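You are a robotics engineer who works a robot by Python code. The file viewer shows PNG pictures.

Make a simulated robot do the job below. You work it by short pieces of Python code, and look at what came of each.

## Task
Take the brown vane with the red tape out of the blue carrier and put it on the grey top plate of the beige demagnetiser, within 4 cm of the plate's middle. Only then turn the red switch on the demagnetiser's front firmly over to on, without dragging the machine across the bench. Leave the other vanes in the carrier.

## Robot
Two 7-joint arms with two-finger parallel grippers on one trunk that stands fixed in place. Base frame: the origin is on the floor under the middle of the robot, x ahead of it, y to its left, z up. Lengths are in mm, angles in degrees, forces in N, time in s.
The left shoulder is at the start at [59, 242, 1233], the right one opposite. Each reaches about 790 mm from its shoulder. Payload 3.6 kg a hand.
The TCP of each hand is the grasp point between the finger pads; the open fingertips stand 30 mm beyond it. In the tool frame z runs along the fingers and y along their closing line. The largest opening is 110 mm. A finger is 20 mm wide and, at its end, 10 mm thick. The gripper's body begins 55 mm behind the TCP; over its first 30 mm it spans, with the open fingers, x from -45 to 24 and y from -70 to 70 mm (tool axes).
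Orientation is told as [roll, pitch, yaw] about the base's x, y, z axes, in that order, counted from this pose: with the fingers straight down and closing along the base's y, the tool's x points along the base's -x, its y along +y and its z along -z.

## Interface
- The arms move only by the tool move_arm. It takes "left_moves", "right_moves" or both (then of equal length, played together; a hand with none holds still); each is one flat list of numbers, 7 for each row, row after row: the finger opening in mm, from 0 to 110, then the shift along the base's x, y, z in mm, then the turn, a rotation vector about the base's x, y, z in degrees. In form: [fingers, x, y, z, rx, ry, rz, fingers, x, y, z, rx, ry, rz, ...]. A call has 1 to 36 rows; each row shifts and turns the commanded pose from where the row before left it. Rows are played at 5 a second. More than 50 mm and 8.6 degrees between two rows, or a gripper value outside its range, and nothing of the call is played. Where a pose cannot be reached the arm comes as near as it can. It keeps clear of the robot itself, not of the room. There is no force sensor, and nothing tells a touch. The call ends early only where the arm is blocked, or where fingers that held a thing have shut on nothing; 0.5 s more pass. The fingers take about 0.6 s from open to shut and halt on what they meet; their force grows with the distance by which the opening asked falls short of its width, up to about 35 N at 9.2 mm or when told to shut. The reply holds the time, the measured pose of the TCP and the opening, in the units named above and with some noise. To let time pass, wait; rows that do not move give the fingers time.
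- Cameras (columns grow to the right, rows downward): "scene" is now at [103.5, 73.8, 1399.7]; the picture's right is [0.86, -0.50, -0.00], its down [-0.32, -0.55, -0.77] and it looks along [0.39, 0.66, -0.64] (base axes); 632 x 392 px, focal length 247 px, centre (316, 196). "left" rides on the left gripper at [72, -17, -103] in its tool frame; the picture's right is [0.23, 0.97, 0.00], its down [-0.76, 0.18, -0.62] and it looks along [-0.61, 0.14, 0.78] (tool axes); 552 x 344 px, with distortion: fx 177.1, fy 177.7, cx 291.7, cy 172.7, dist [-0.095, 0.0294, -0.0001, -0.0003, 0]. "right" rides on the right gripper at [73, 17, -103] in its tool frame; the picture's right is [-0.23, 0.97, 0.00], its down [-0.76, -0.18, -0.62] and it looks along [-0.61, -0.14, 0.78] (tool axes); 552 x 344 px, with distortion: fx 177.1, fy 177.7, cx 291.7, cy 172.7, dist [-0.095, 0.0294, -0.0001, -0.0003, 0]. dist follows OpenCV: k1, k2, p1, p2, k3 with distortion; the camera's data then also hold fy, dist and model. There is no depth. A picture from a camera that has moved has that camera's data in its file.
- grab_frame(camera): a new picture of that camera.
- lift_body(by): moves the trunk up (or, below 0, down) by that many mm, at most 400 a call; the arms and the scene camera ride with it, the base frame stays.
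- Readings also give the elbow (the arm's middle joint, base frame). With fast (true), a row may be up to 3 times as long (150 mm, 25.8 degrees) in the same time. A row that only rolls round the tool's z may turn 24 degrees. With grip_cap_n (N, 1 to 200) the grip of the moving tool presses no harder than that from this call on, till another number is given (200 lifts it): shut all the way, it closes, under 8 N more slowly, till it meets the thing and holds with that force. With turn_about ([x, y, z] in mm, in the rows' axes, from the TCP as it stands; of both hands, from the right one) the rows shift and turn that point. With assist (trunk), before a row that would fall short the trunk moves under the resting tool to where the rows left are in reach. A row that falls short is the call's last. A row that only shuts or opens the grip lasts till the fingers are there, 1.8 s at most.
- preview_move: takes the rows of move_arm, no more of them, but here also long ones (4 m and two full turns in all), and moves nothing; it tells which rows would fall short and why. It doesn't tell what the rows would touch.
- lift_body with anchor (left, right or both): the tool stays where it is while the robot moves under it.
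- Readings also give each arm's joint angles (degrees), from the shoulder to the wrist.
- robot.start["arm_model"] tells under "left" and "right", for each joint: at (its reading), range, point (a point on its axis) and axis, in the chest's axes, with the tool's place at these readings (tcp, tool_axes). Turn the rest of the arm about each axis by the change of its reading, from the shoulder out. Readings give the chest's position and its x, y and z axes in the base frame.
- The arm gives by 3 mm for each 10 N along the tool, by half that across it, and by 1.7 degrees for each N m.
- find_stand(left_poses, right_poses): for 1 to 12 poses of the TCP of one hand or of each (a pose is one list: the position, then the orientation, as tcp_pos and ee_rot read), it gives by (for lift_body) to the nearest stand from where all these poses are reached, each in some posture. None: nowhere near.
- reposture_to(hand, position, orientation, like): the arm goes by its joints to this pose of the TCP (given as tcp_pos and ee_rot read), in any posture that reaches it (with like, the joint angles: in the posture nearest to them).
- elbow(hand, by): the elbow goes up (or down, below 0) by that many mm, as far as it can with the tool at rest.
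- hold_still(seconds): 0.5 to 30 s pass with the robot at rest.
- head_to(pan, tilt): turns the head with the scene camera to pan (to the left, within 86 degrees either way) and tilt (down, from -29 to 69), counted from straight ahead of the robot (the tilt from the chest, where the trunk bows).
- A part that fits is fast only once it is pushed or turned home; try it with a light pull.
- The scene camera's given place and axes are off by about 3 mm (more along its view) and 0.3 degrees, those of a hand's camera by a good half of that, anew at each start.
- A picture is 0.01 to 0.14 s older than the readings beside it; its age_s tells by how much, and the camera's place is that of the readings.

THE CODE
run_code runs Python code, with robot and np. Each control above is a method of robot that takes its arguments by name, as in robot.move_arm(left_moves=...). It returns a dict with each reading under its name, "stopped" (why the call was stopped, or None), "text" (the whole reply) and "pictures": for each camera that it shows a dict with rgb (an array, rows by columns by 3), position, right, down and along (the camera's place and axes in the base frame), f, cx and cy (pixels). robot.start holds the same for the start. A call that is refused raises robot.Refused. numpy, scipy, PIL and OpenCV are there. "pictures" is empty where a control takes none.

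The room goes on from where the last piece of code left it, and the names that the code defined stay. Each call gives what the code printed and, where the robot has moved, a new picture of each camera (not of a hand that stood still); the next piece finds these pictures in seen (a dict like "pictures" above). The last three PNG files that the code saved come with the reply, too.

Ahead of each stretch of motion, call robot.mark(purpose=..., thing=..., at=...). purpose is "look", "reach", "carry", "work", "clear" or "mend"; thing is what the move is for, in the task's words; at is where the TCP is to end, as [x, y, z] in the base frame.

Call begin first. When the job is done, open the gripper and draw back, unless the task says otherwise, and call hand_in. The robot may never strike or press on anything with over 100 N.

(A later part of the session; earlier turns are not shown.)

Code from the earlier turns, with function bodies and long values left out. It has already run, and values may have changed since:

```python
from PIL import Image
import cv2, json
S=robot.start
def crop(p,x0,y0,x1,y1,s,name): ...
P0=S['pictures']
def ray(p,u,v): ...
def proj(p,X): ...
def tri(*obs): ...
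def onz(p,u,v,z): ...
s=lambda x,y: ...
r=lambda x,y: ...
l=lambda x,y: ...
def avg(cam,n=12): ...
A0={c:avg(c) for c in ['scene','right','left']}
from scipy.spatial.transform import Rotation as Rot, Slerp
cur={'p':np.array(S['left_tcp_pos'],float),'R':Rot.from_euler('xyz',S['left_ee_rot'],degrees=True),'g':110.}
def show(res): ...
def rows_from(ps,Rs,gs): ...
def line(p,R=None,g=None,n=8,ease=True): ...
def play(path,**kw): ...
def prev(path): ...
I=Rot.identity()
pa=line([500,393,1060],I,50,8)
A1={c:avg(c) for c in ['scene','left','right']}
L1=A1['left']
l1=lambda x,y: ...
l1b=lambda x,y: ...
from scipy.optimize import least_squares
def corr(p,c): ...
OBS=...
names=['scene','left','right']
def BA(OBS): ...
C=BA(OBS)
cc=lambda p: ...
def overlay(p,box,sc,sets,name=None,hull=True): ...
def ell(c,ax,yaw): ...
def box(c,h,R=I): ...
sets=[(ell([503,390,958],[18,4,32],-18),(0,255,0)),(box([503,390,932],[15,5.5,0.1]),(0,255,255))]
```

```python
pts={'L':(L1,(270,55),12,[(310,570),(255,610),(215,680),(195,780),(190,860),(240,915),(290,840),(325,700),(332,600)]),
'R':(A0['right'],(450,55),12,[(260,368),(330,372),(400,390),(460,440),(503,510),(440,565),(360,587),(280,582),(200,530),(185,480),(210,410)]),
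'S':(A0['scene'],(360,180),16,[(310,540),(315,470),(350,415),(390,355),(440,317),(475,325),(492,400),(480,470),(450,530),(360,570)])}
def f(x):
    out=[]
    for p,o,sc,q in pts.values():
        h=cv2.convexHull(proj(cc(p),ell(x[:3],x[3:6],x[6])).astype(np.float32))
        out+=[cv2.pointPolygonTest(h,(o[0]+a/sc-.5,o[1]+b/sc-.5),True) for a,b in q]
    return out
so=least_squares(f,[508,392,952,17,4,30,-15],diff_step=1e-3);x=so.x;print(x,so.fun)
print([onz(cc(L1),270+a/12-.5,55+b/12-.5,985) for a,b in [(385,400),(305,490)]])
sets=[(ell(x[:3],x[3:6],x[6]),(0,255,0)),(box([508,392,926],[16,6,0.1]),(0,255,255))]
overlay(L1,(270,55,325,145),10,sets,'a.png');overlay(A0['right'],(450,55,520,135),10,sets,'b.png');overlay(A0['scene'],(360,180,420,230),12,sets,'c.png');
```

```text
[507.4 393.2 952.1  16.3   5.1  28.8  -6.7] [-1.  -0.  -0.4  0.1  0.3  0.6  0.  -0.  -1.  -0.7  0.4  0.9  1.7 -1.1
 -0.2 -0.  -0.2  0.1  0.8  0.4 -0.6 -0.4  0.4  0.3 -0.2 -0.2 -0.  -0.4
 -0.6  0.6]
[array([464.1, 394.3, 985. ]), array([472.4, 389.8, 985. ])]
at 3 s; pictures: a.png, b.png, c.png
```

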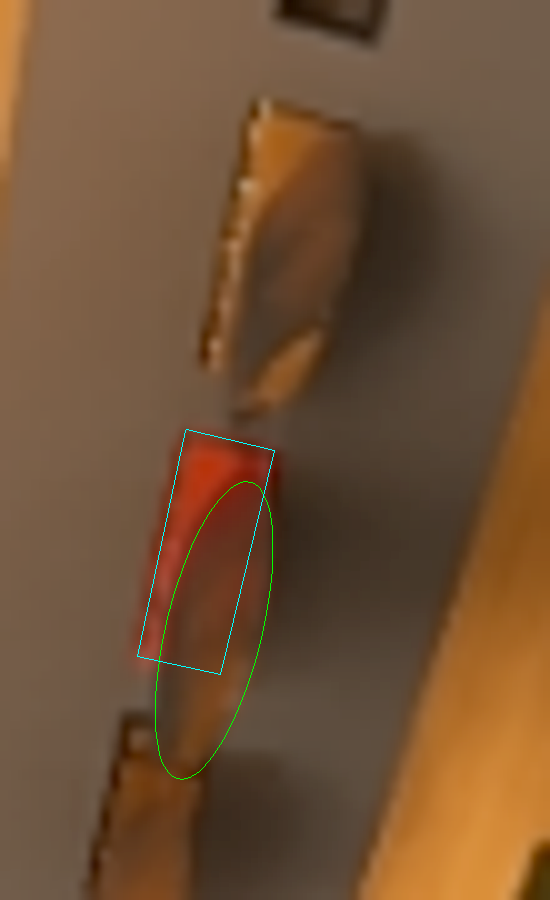

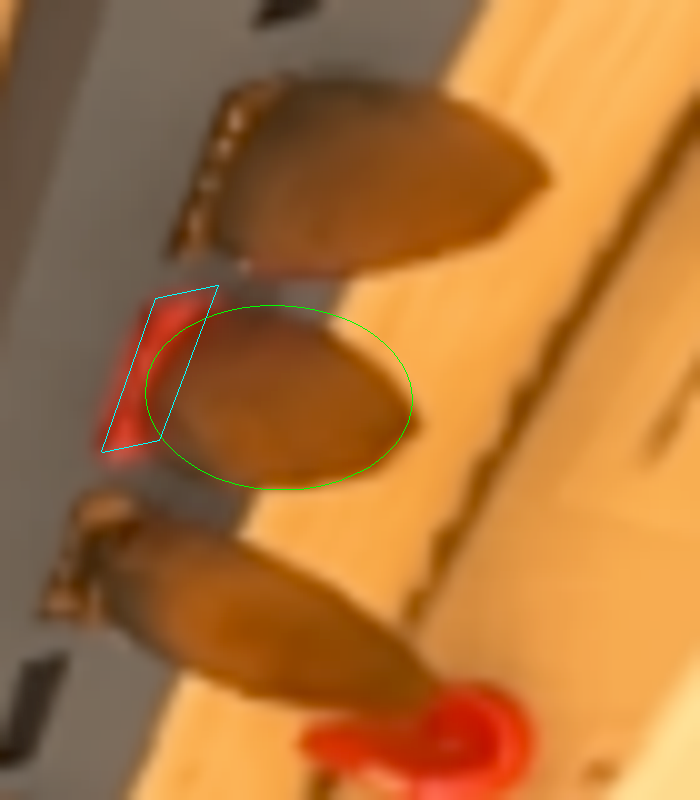

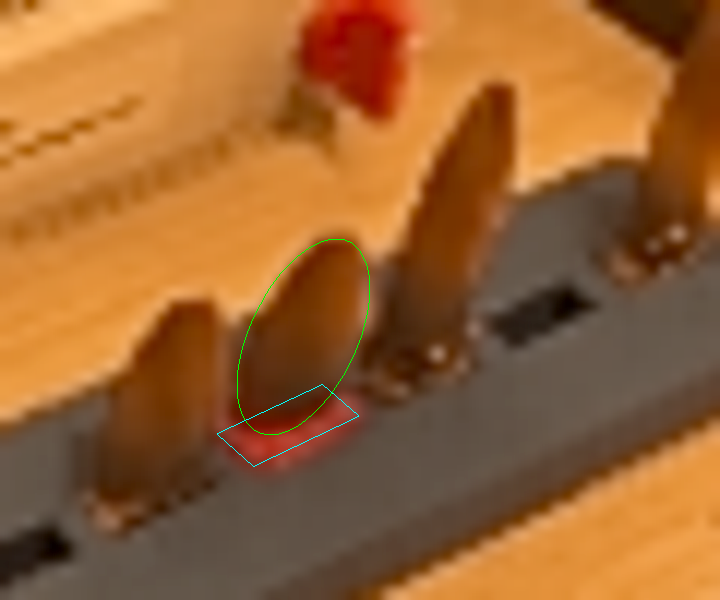

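```python
print(L1['position'])
cur['p']=cur['p']+[-0.3,-0.4,1.7]
Rg=Rot.from_euler('z',-4,degrees=True)
robot.mark(purpose='reach',thing='brown vane with the red tape',at=[508,392.5,971])
res=play(line([508,392.5,971],Rg,30,5))
A2={c:avg(c,6) for c in ['scene','left','right']}
for k in A2:A2[k]['name']=k
crop(A2['left'],200,60,400,220,5,'a.png')
crop(A2['right'],420,0,552,200,5,'b.png')
```

```text
[ 427.1  375.  1165.8]
{'stopped': None, 'clock': 4.3, 'left_tcp_pos': [508.8, 393.5, 971.3], 'left_ee_rot': [0.0, 0.0, -3.8], 'left_opening': 30.0, 'left_joint angles': [-56.1, 134.2, 29.7, 85.9, 134.2, -64.0, 34.6], 'left_elbow': [272.2, 455.1, 1319.0], "left joints allow a turn about the tool's z of": [210.0, -150.0], 'chest position': [40.4, -0.4, 1234.6]}
at 4 s; pictures: scene, left, a.png, b.png
```

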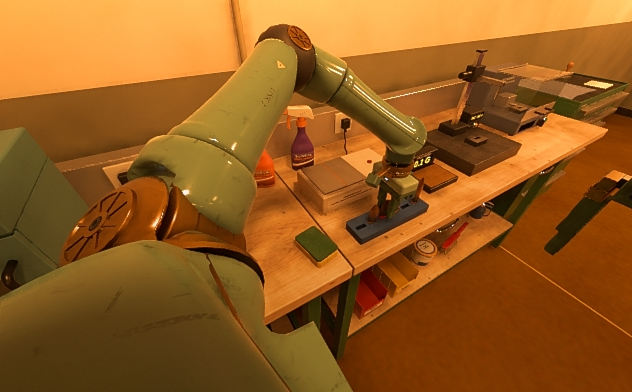

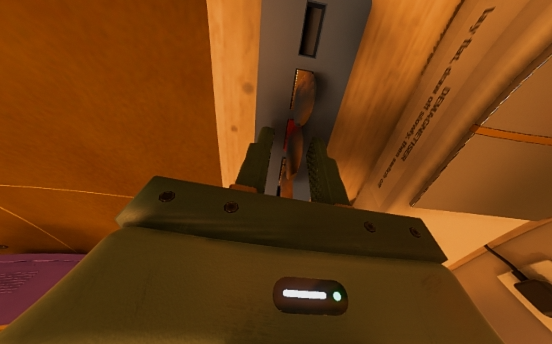

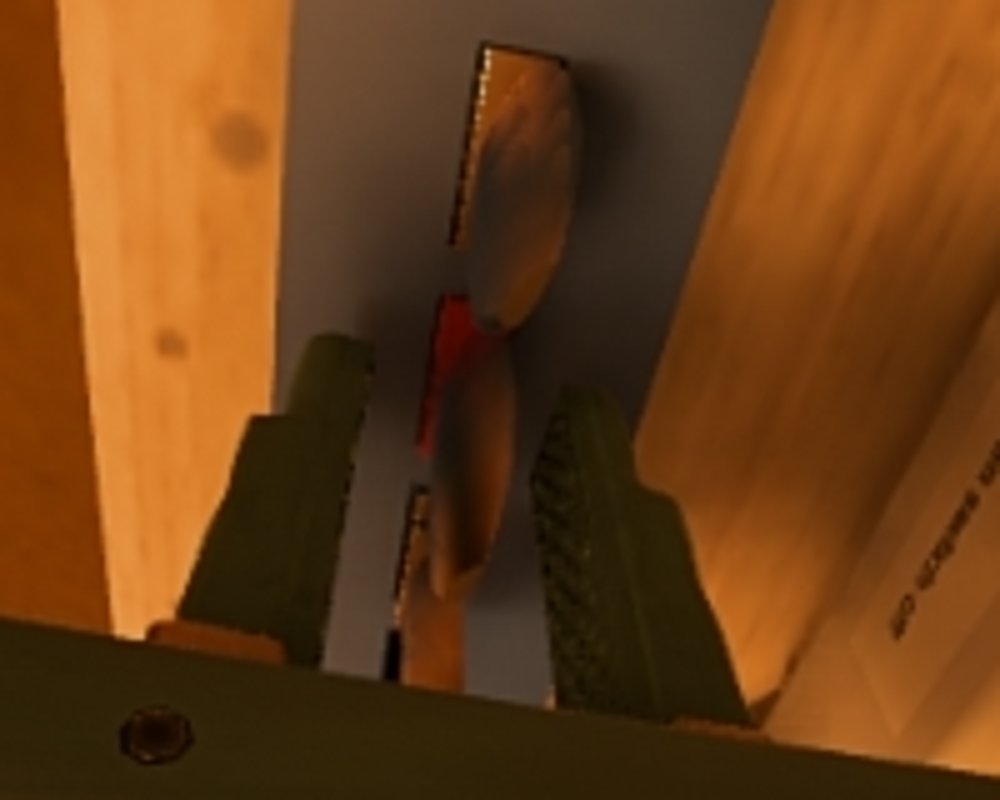

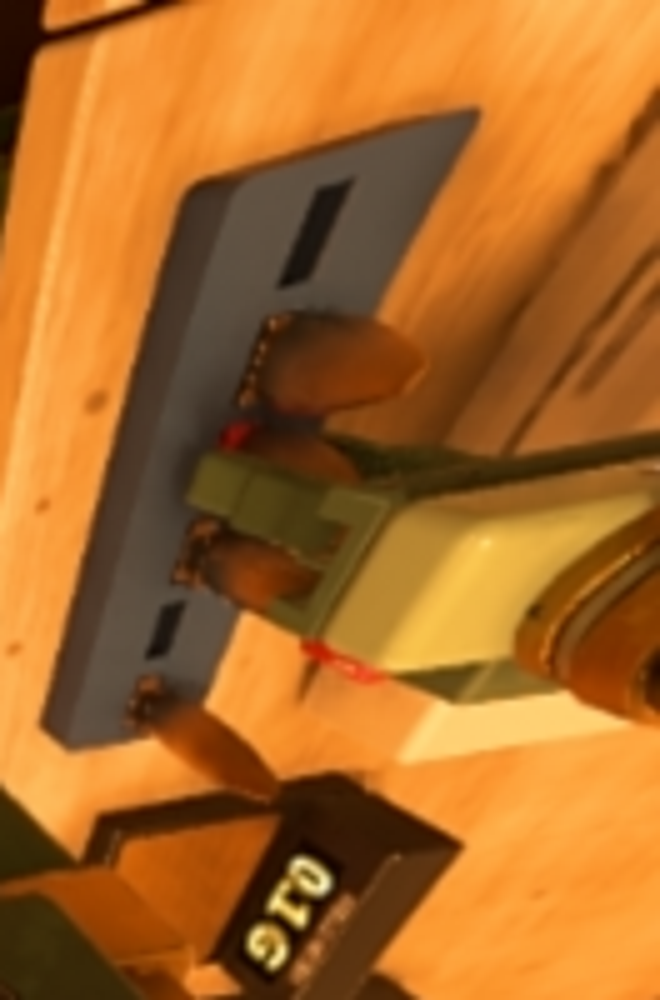

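```python
res=play(([cur['p']],[cur['R']],[0]),grip_cap_n=10)
def snap(n=6):
    A={c:avg(c,n) for c in ['scene','left','right']}
    for k in A:A[k]['name']=k
    return A
A3=snap()
crop(A3['left'],200,0,400,220,5,'a.png')
crop(A3['right'],420,0,552,200,5,'b.png')
Image.fromarray(A2['left']['rgb']).crop((350,0,520,210)).resize((850,1050),Image.BICUBIC).rotate(120,expand=True).save('c.png')
```

```text
{'stopped': None, 'clock': 6.3, 'left_tcp_pos': [508.0, 393.7, 970.6], 'left_ee_rot': [-0.1, 0.2, -3.8], 'left_opening': 6.4, 'left_joint angles': [-56.1, 134.3, 29.7, 85.7, 134.4, -64.3, 34.5], 'left_elbow': [272.2, 455.1, 1319.0], "left joints allow a turn about the tool's z of": [210.0, -150.0], 'chest position': [40.3, 0.0, 1234.6]}
at 6 s; pictures: scene, left, a.png, b.png, c.png
```

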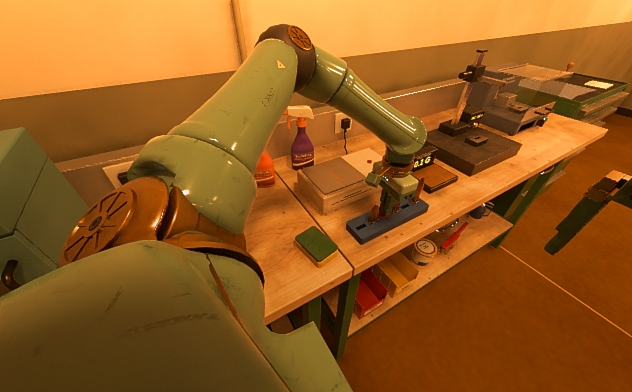

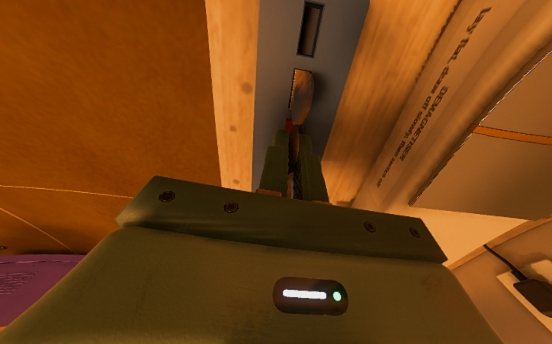

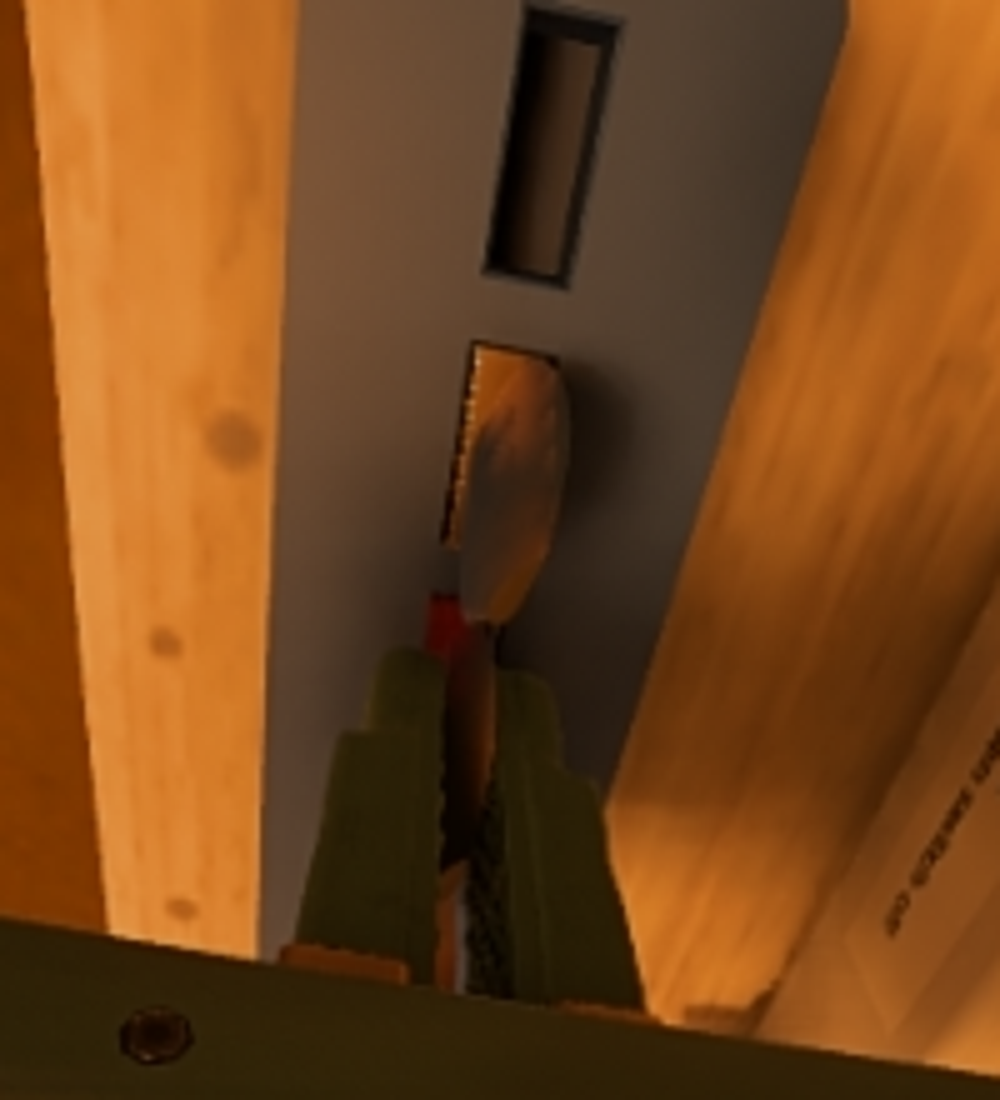

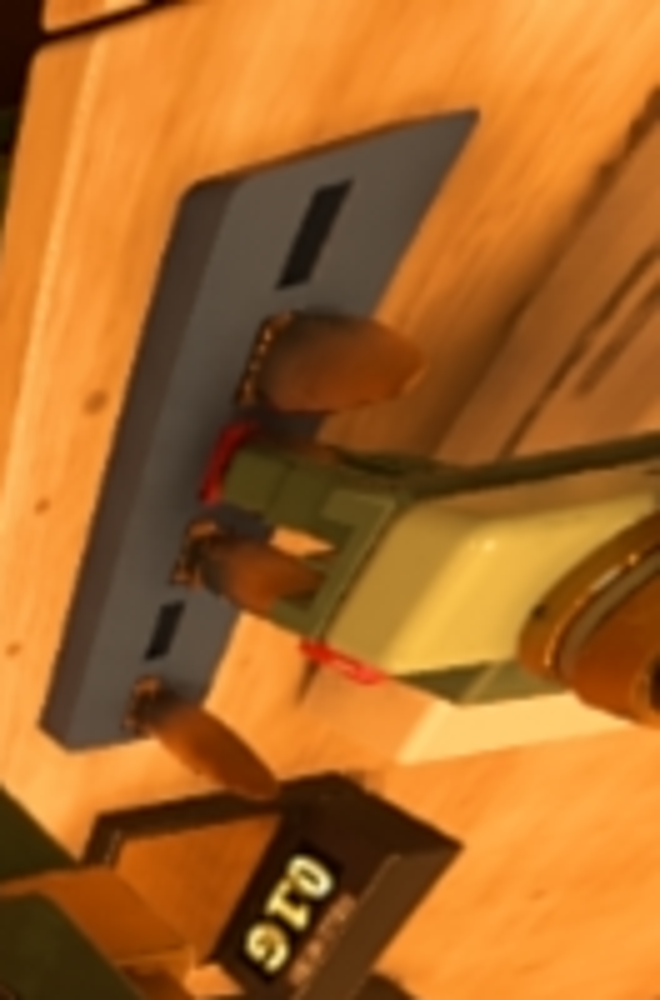

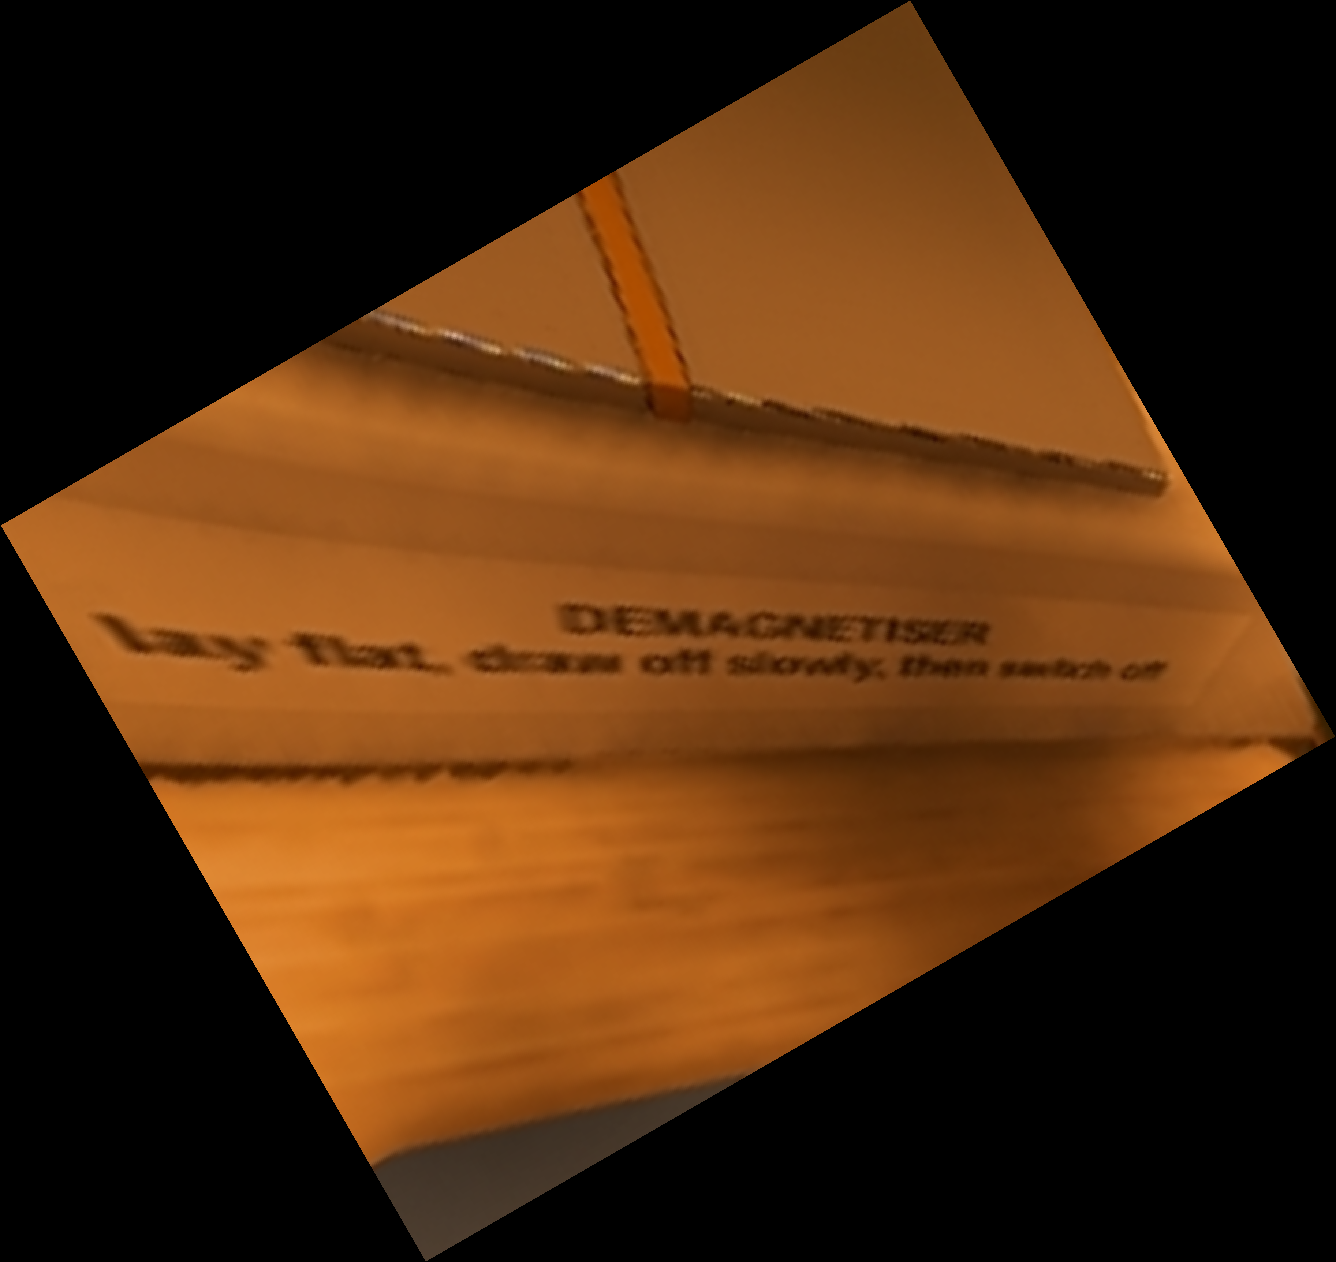

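```python
robot.mark(purpose='carry',thing='brown vane with the red tape',at=[459,560,1015])
res=play(line(cur['p']+[0,0,42],None,0,4))
A4=snap()
crop(A4['left'],200,0,400,220,5,'a.png')
crop(A4['right'],420,0,552,200,5,'b.png')
crop(A4['scene'],330,150,450,250,8,'c.png')
```

```text
{'stopped': None, 'clock': 7.6, 'left_tcp_pos': [507.6, 391.8, 1012.8], 'left_ee_rot': [-0.2, 0.2, -3.8], 'left_opening': 6.4, 'left_joint angles': [-49.9, 133.8, 29.1, 87.3, 138.0, -69.9, 36.0], 'left_elbow': [261.9, 456.1, 1339.9], "left joints allow a turn about the tool's z of": [220.0, -150.0], 'chest position': [40.5, -0.3, 1234.6]}
at 8 s; pictures: scene, left, a.png, b.png, c.png
```

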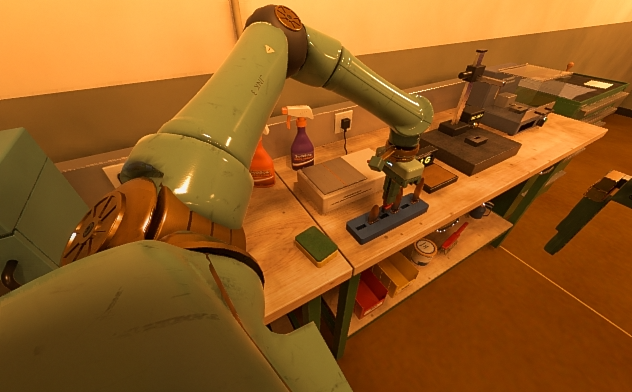

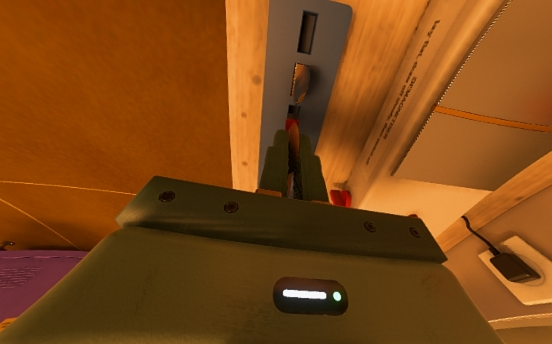

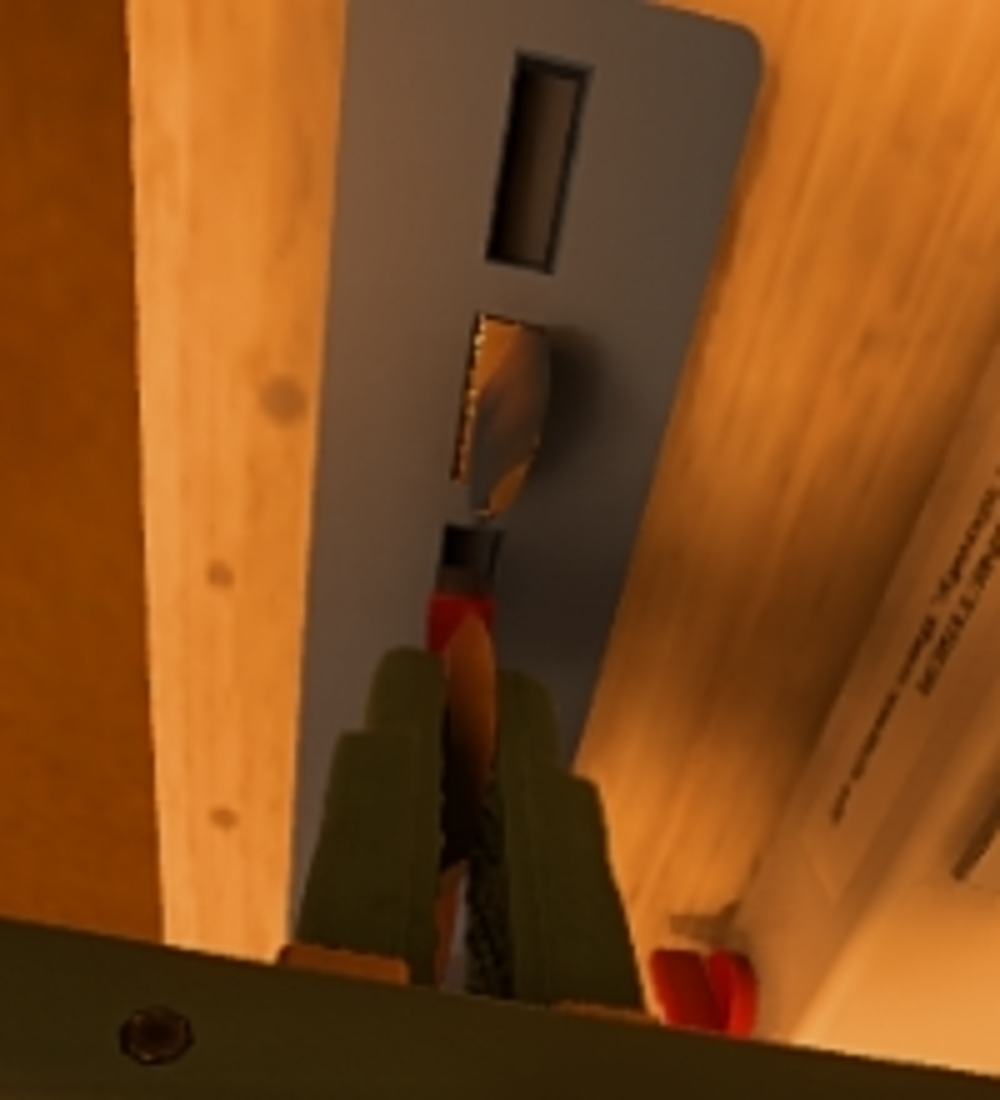

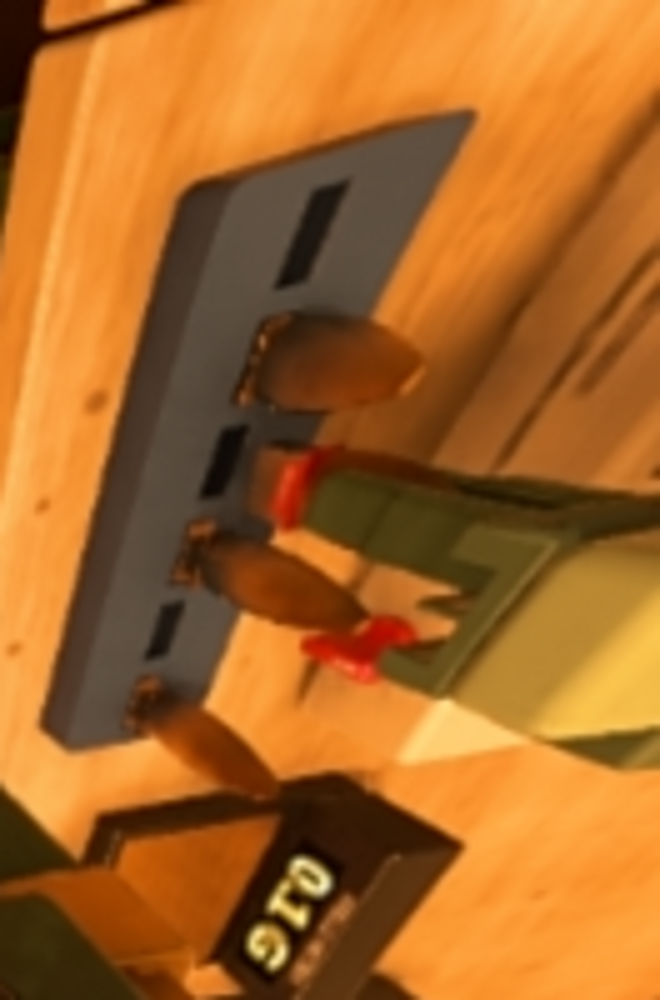

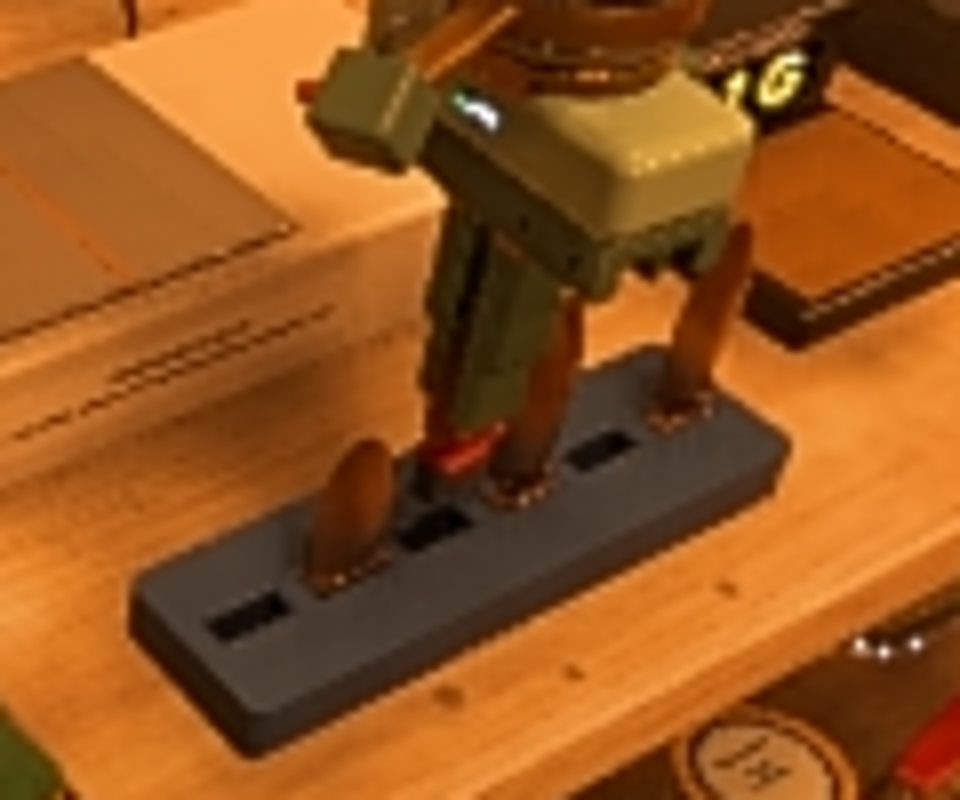

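```python
L2,L4=A2['left'],A4['left']
l2=lambda x,y:(L2,200+x/5-.5,60+y/5-.5)
l4=lambda x,y:(L4,200+x/5-.5,y/5-.5)
OBS['knot']+=[l2(240,141),l4(285,398)];OBS['knot2']+=[l2(171,343),l4(220,574)];OBS['knot3']+=[l4(224,817)]
for k in ('tip1','tipR','tip3'): OBS.pop(k)
C=BA(OBS)
for q in [(270,388),(523,290),(362,160),(125,238),(400,335),(248,200)]: p,u,v=s(*q);print(onz(cc(p),u,v,974))
for q in [(893,43),(734,321),(897,358)]: p,u,v=l1(*q);print(onz(cc(p),u,v,974))
T=np.array([507.8,392.2,1012.8])
sets=[(box(T+[0,0,-55],[15,5,12]),(0,255,0)),(box(T+[0,-8.2,-30],[10,5,.1],Rg),(0,255,255))]
overlay(A4['right'],(450,60,520,130),12,sets,'b.png');overlay(A4['scene'],(360,180,420,230),14,sets,'c.png');
overlay(L4,(260,0,552,250),4,sets+[(box([459,574,974],[75,70,.1]),(0,255,255))],'a.png');
```

```text
slot0 [428.  392.8 922.3] [array([-0.3, -0. ]), array([-0.3,  0.2]), array([-0.2,  0.1]), array([0.1, 0.1])]
plFL [383.6 504.4 972. ] [array([-0.3, -0.1]), array([-0.3,  0.1]), array([-0.6,  0.6])]
plFR [534.8 505.5 970.8] [array([ 0.2, -0.1]), array([ 0. , -0.2]), array([0.3, 0.1])]
lamp [598.2 572.6 973.7] [array([-0.1, -0.1]), array([-0.2, -0. ])]
stripe [458.9 505.3 972.2] [array([ 0.1, -0. ]), array([-0. , -0.2]), array([0.3, 0.2])]
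knot [479.2 345.9 898.2] [array([-0.1,  0.1]), array([ 0.1, -0.1]), array([0.1, 0.1]), array([ 0.3, -0.1]), array([-0.2,  0.6]), array([-0.5, -0.1])]
knot2 [522.9 331.9 897.4] [array([0.2, 0.1]), array([-0. , -0.1]), array([0. , 0.3]), array([ 0.3, -0.1]), array([-0.1,  0.3]), array([-0.2, -0.6])]
knot3 [599.1 333.6 897.1] [array([0.2, 0.2]), array([ 0.1, -0.1]), array([0. , 0.4]), array([ 0. , -0.5])]
{'scene': [-0.4, 1.49, -9.56, -0.19, 0.11, 0.16], 'left': [1.37, 0.81, 0.22, 0.04, 0.05, 0.02], 'right': [-0.32, 0.12, 1.77, -0.08, -0.13, -0.01]}
[382.8 501.5 974. ]
[530.7 502.2 974. ]
[532.8 644.2 974. ]
[382.8 642.8 974. ]
[457.  503.5 974. ]
[456.6 641.4 974. ]
[383.7 503.3 974. ]
[533.  502.9 974. ]
[534.  644.3 974. ]
at 8 s; pictures: b.png, c.png, a.png
```

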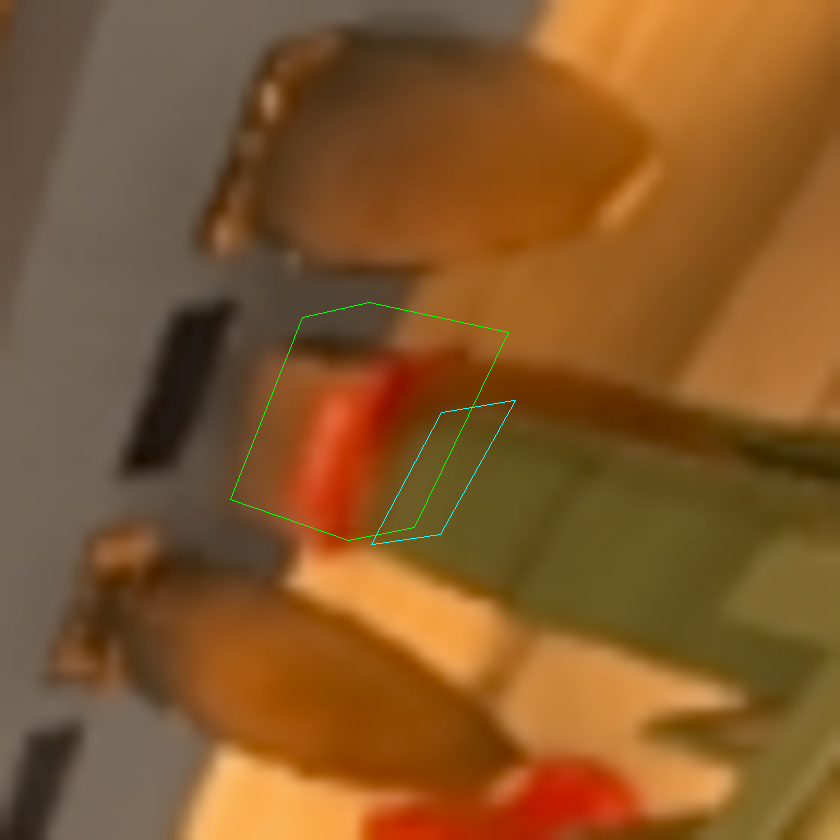

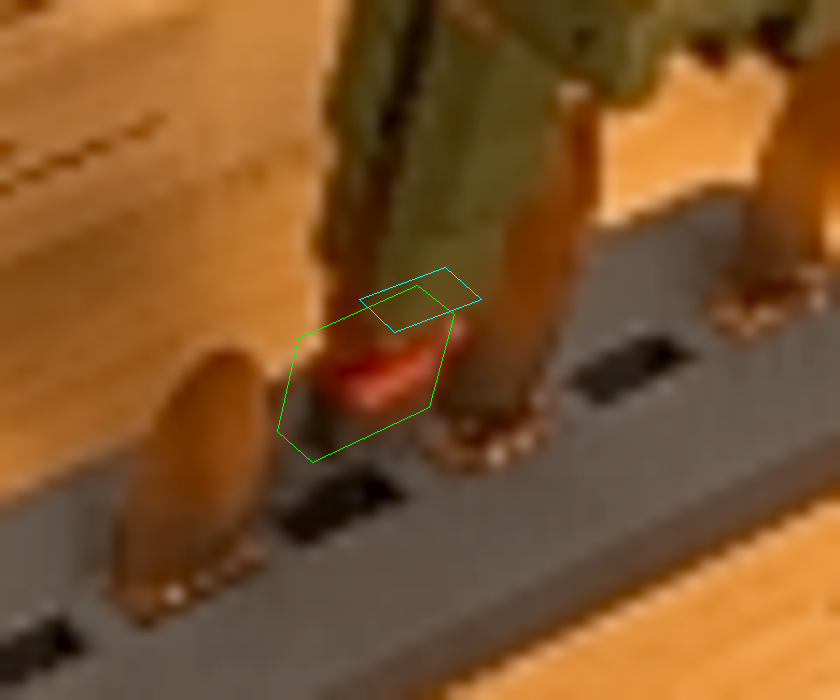

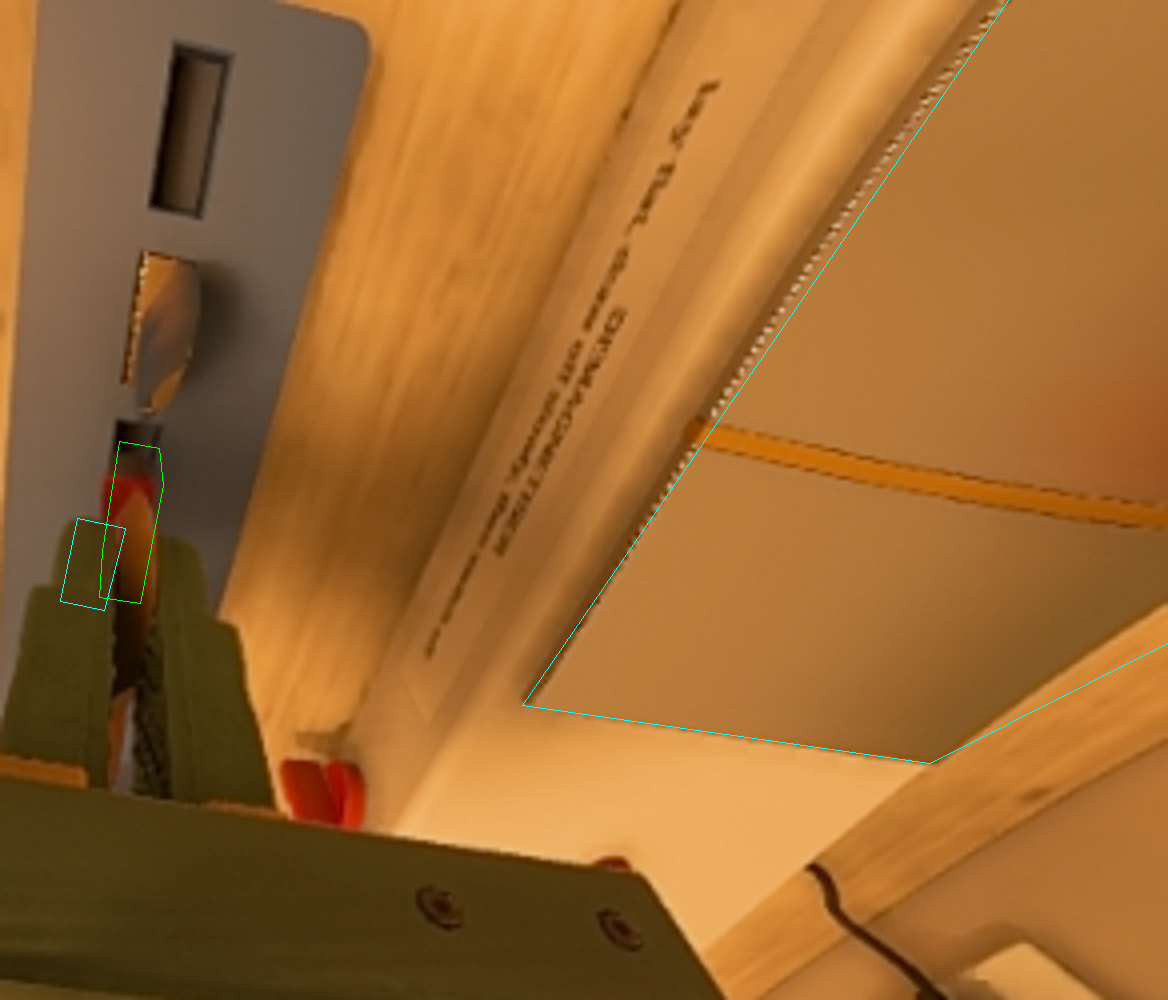

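```python
def toolpt(T,R,q): return T+R.apply(np.array(q,float)*[-1,1,-1])
FIX=[]
# outer tip corners of the -y finger
FIX+=[(A4['right'],450+408/12-.5,60+420/12-.5,toolpt(T,Rg,[10,-13.2,30])),(A4['right'],450+355/12-.5,60+542/12-.5,toolpt(T,Rg,[-10,-13.2,30]))]
FIX+=[(A4['scene'],360+385/14-.5,180+350/14-.5,toolpt(T,Rg,[10,-13.2,30]))]
T1=np.array([499.7,392.6,1062.])
def fingers(T,R,g):
    return [(toolpt(T,R,box([0,sg*(g/2+5),15],[10,5,15])),(0,255,255)) for sg in(-1,1)]
overlay(A1['right'],(480,80,552,140),12,fingers(T1,I,50.2),'b.png');overlay(A1['scene'],(365,150,420,205),16,fingers(T1,I,50.2),'c.png');overlay(L1,(220,110,360,200),8,fingers(T1,I,50.2),'a.png');
```

```text
at 8 s; pictures: b.png, c.png, a.png
```

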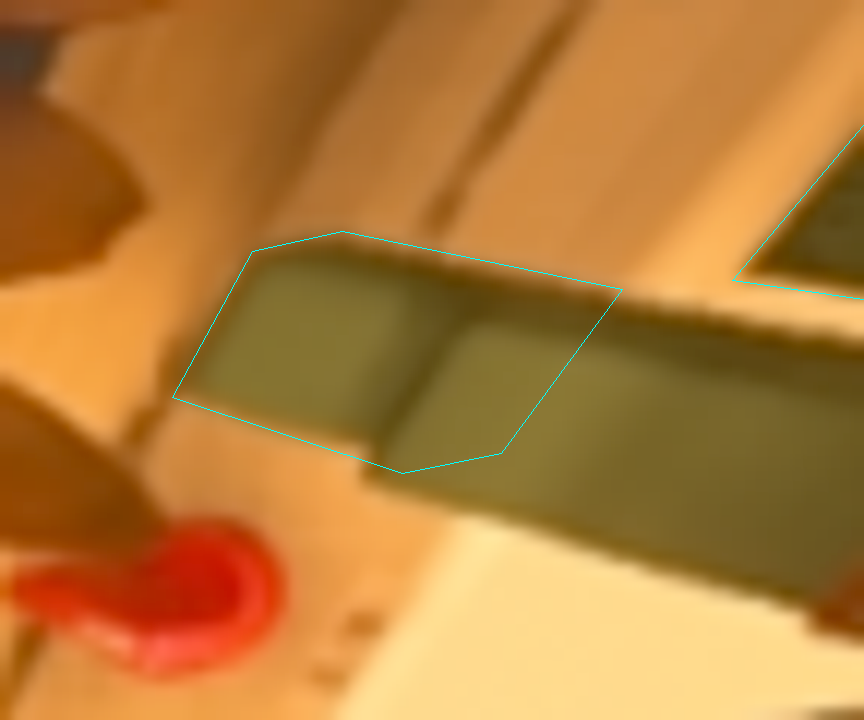

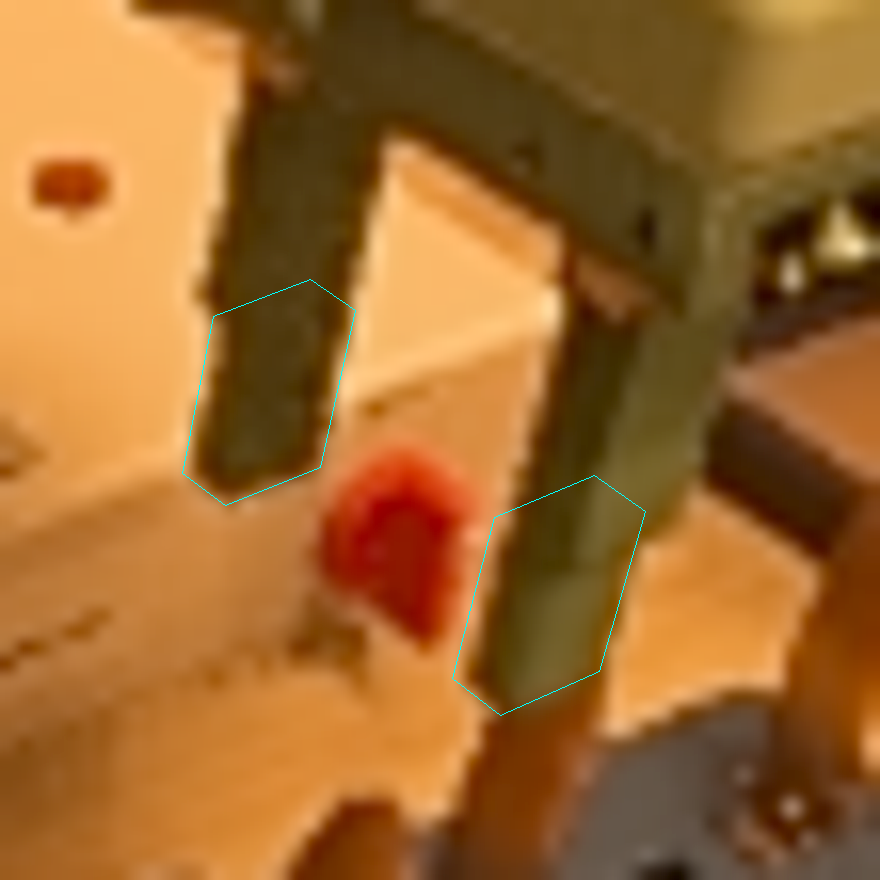

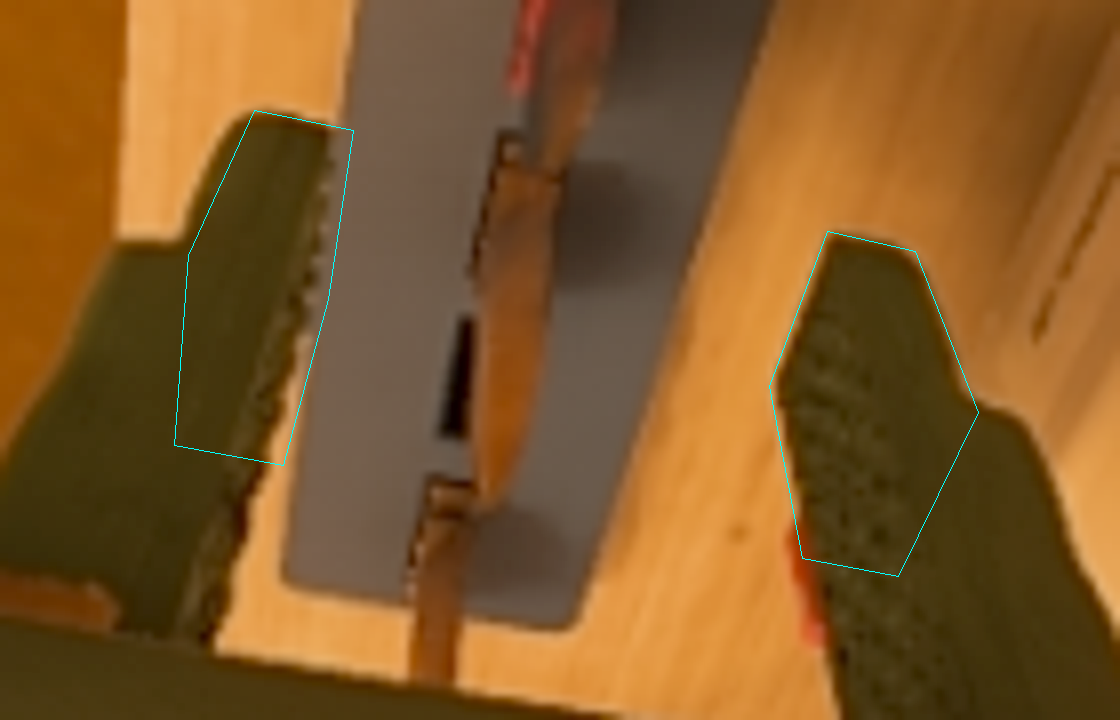

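```python
def rect(p,y,x0=560,x1=660,z0=890,z1=985,sc=6):
    X,Z=np.meshgrid(np.arange(x0,x1,1/sc),np.arange(z1,z0,-1/sc))
    uv=proj(cc(p),np.stack([X.ravel(),np.full(X.size,y),Z.ravel()],1)).reshape(*X.shape,2).astype(np.float32)
    im=cv2.remap(p['rgb'],uv[...,0],uv[...,1],cv2.INTER_CUBIC)
    for x in range(x0,x1,10):
        for z in range(z0,z1,10): cv2.circle(im,(int((x-x0)*sc),int((z1-z)*sc)),2 if x%50==0 and z%50==0 else 1,(0,255,255),-1)
    return im
Image.fromarray(np.vstack([np.hstack([rect(A0['right'],y),rect(A0['scene'],y)]) for y in (493,467)])).save('a.png')
crop(L4,315,170,375,215,16,'b.png')
for q in [(260,413),(724,236),(258,500),(530,110),(103,250)]: p,u,v=s(*q);print(onz(cc(p),u,v,970),onz(cc(p),u,v,900))
```

```text
[372.2 492.9 970. ] [416.2 561.5 900. ]
[656.2 490.3 970. ] [746.  558.5 900. ]
[341.9 445.5 970. ] [381.  506.5 900. ]
[655.  645.7 970. ] [744.6 738.9 900. ]
[370.5 644.1 970. ] [414.2 737.1 900. ]
at 8 s; pictures: a.png, b.png
```

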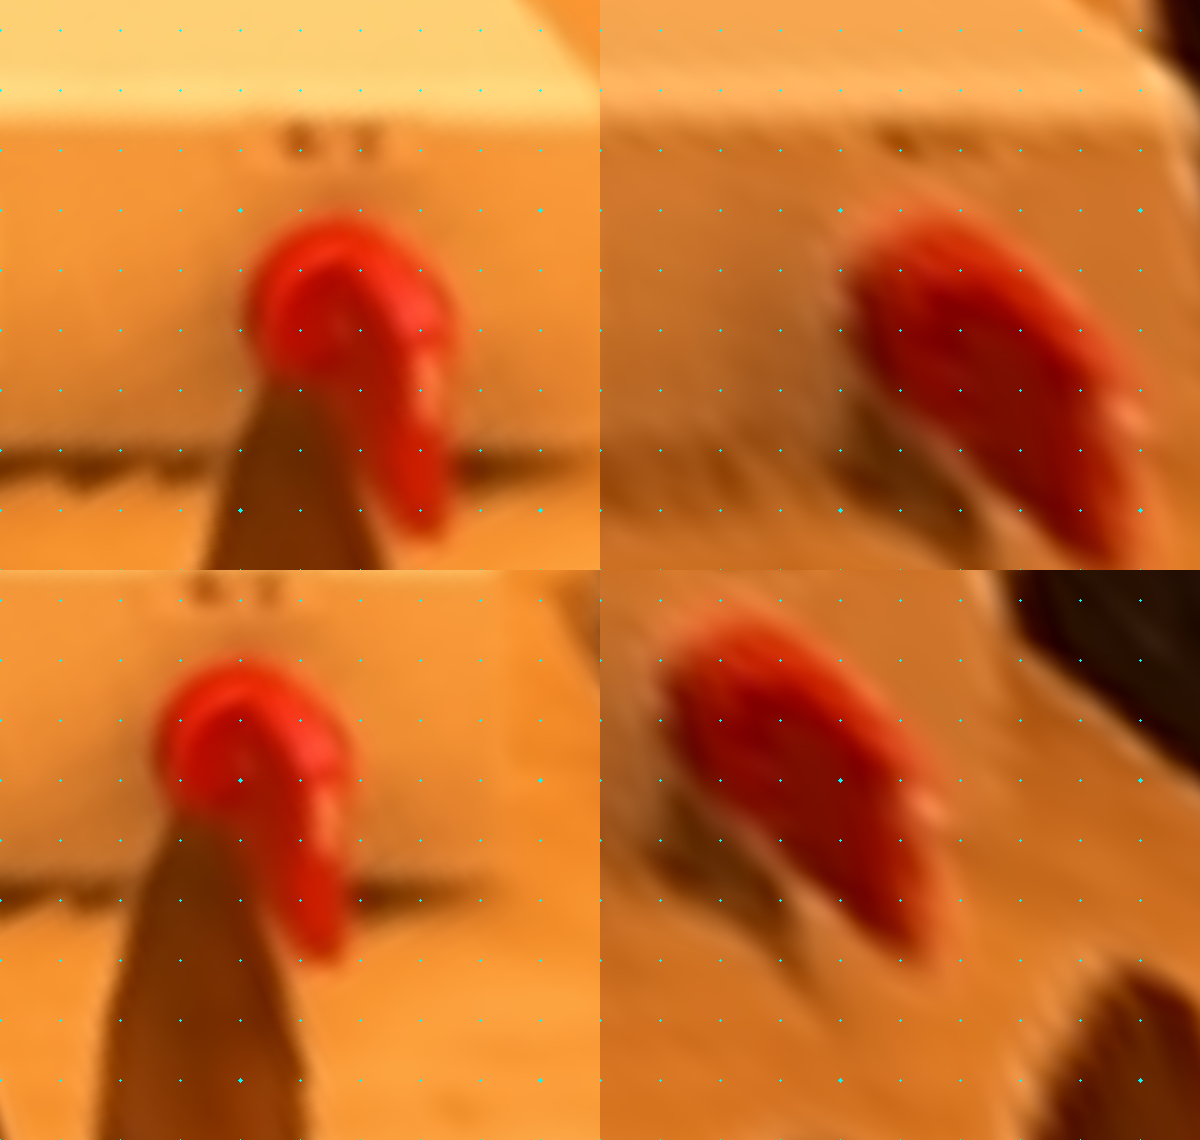

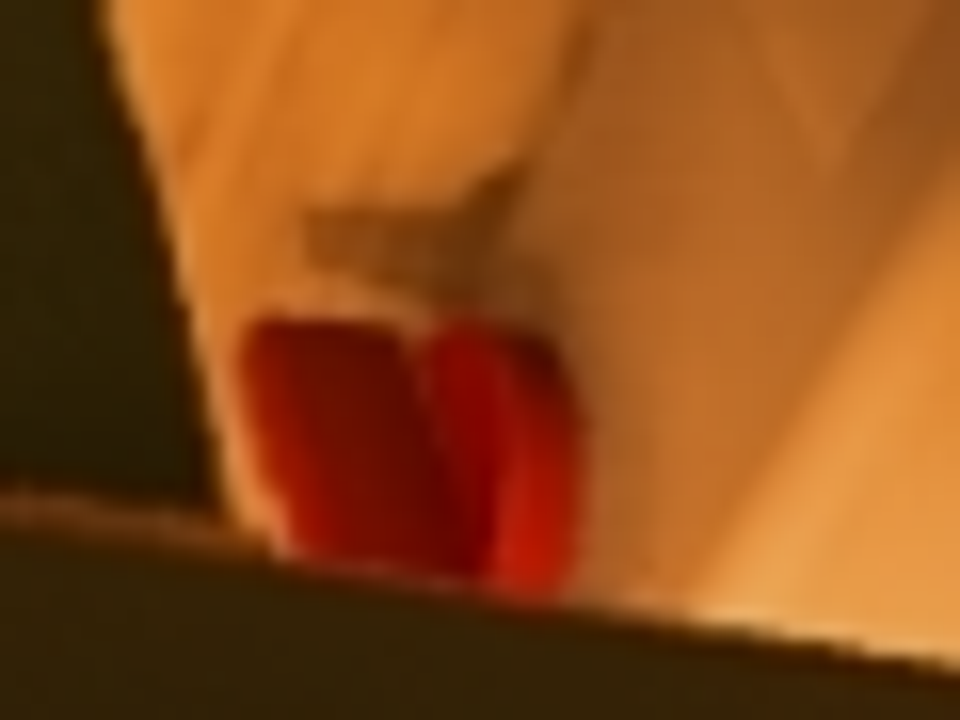

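```python
E=lambda seq,a:Rot.from_euler(seq,a,degrees=True)
def pose(p,R): return [float(a) for a in p]+[float(a) for a in R.as_euler('xyz',degrees=True)]
K=np.array([614.5,475,937.])
for yaw in (90,-90):
  for al in (0,15):
    for ph in (-15,0,30,45,60):
        R=E('y',ph)*E('x',al)*E('z',yaw)
        print(yaw,al,ph,robot.find_stand(left_poses=[pose(K+R.apply([0,0,20]),R)])['text'])
for R in (E('x',45),E('x',55),E('z',-45)*E('x',50),E('z',-90)*E('x',50)):
    prev(line(np.array([458,574,985])+R.apply([0,0,40]),R,0,16))
for q,z in [((900,380),900),((1070,305),900),((722,262),900),((905,345),920),((1065,280),920),((785,262),920),((925,195),920)]: p,u,v=s(*q);print(onz(cc(p),u,v,z))
c3=lambda *o:tri(*[(cc(p),u,v) for p,u,v in o])
print(c3(s(772,183),r(497,855)),c3(s(738,155),r(562,845)),c3(s(948,115),r(380,1022)))
```

```text
90 0 -15 by: -200.0
90 0 0 by: -300.0
90 0 30 by: None
90 0 45 by: None
90 0 60 by: None
90 15 -15 by: -200.0
90 15 0 by: -300.0
90 15 30 by: None
90 15 45 by: None
90 15 60 by: None
-90 0 -15 by: -200.0
-90 0 0 by: -300.0
-90 0 30 by: None
-90 0 45 by: None
-90 0 60 by: None
-90 15 -15 by: -200.0
-90 15 0 by: -300.0
-90 15 30 by: None
-90 15 45 by: None
-90 15 60 by: None
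every row is in reach
every row is in reach
every row is in reach
every row is in reach
[726.1 410.1 900. ]
[864.4 406.8 900. ]
[724.7 539.  900. ]
[727.2 415.1 920. ]
[852.5 409.7 920. ]
[730.8 502.1 920. ]
[857.7 509.3 920. ]
(array([727.1, 522.1, 965.2]), [array([ 0.1, -0.6]), array([-0.8, -0.6])]) (array([723. , 545.8, 970.6]), [array([ 0. , -0.1]), array([-0.3, -0.2])]) (array([854.8, 511. , 974.1]), [array([-0. ,  0.1]), array([0.1, 0.1])])
at 8 s; pictures: scene
```

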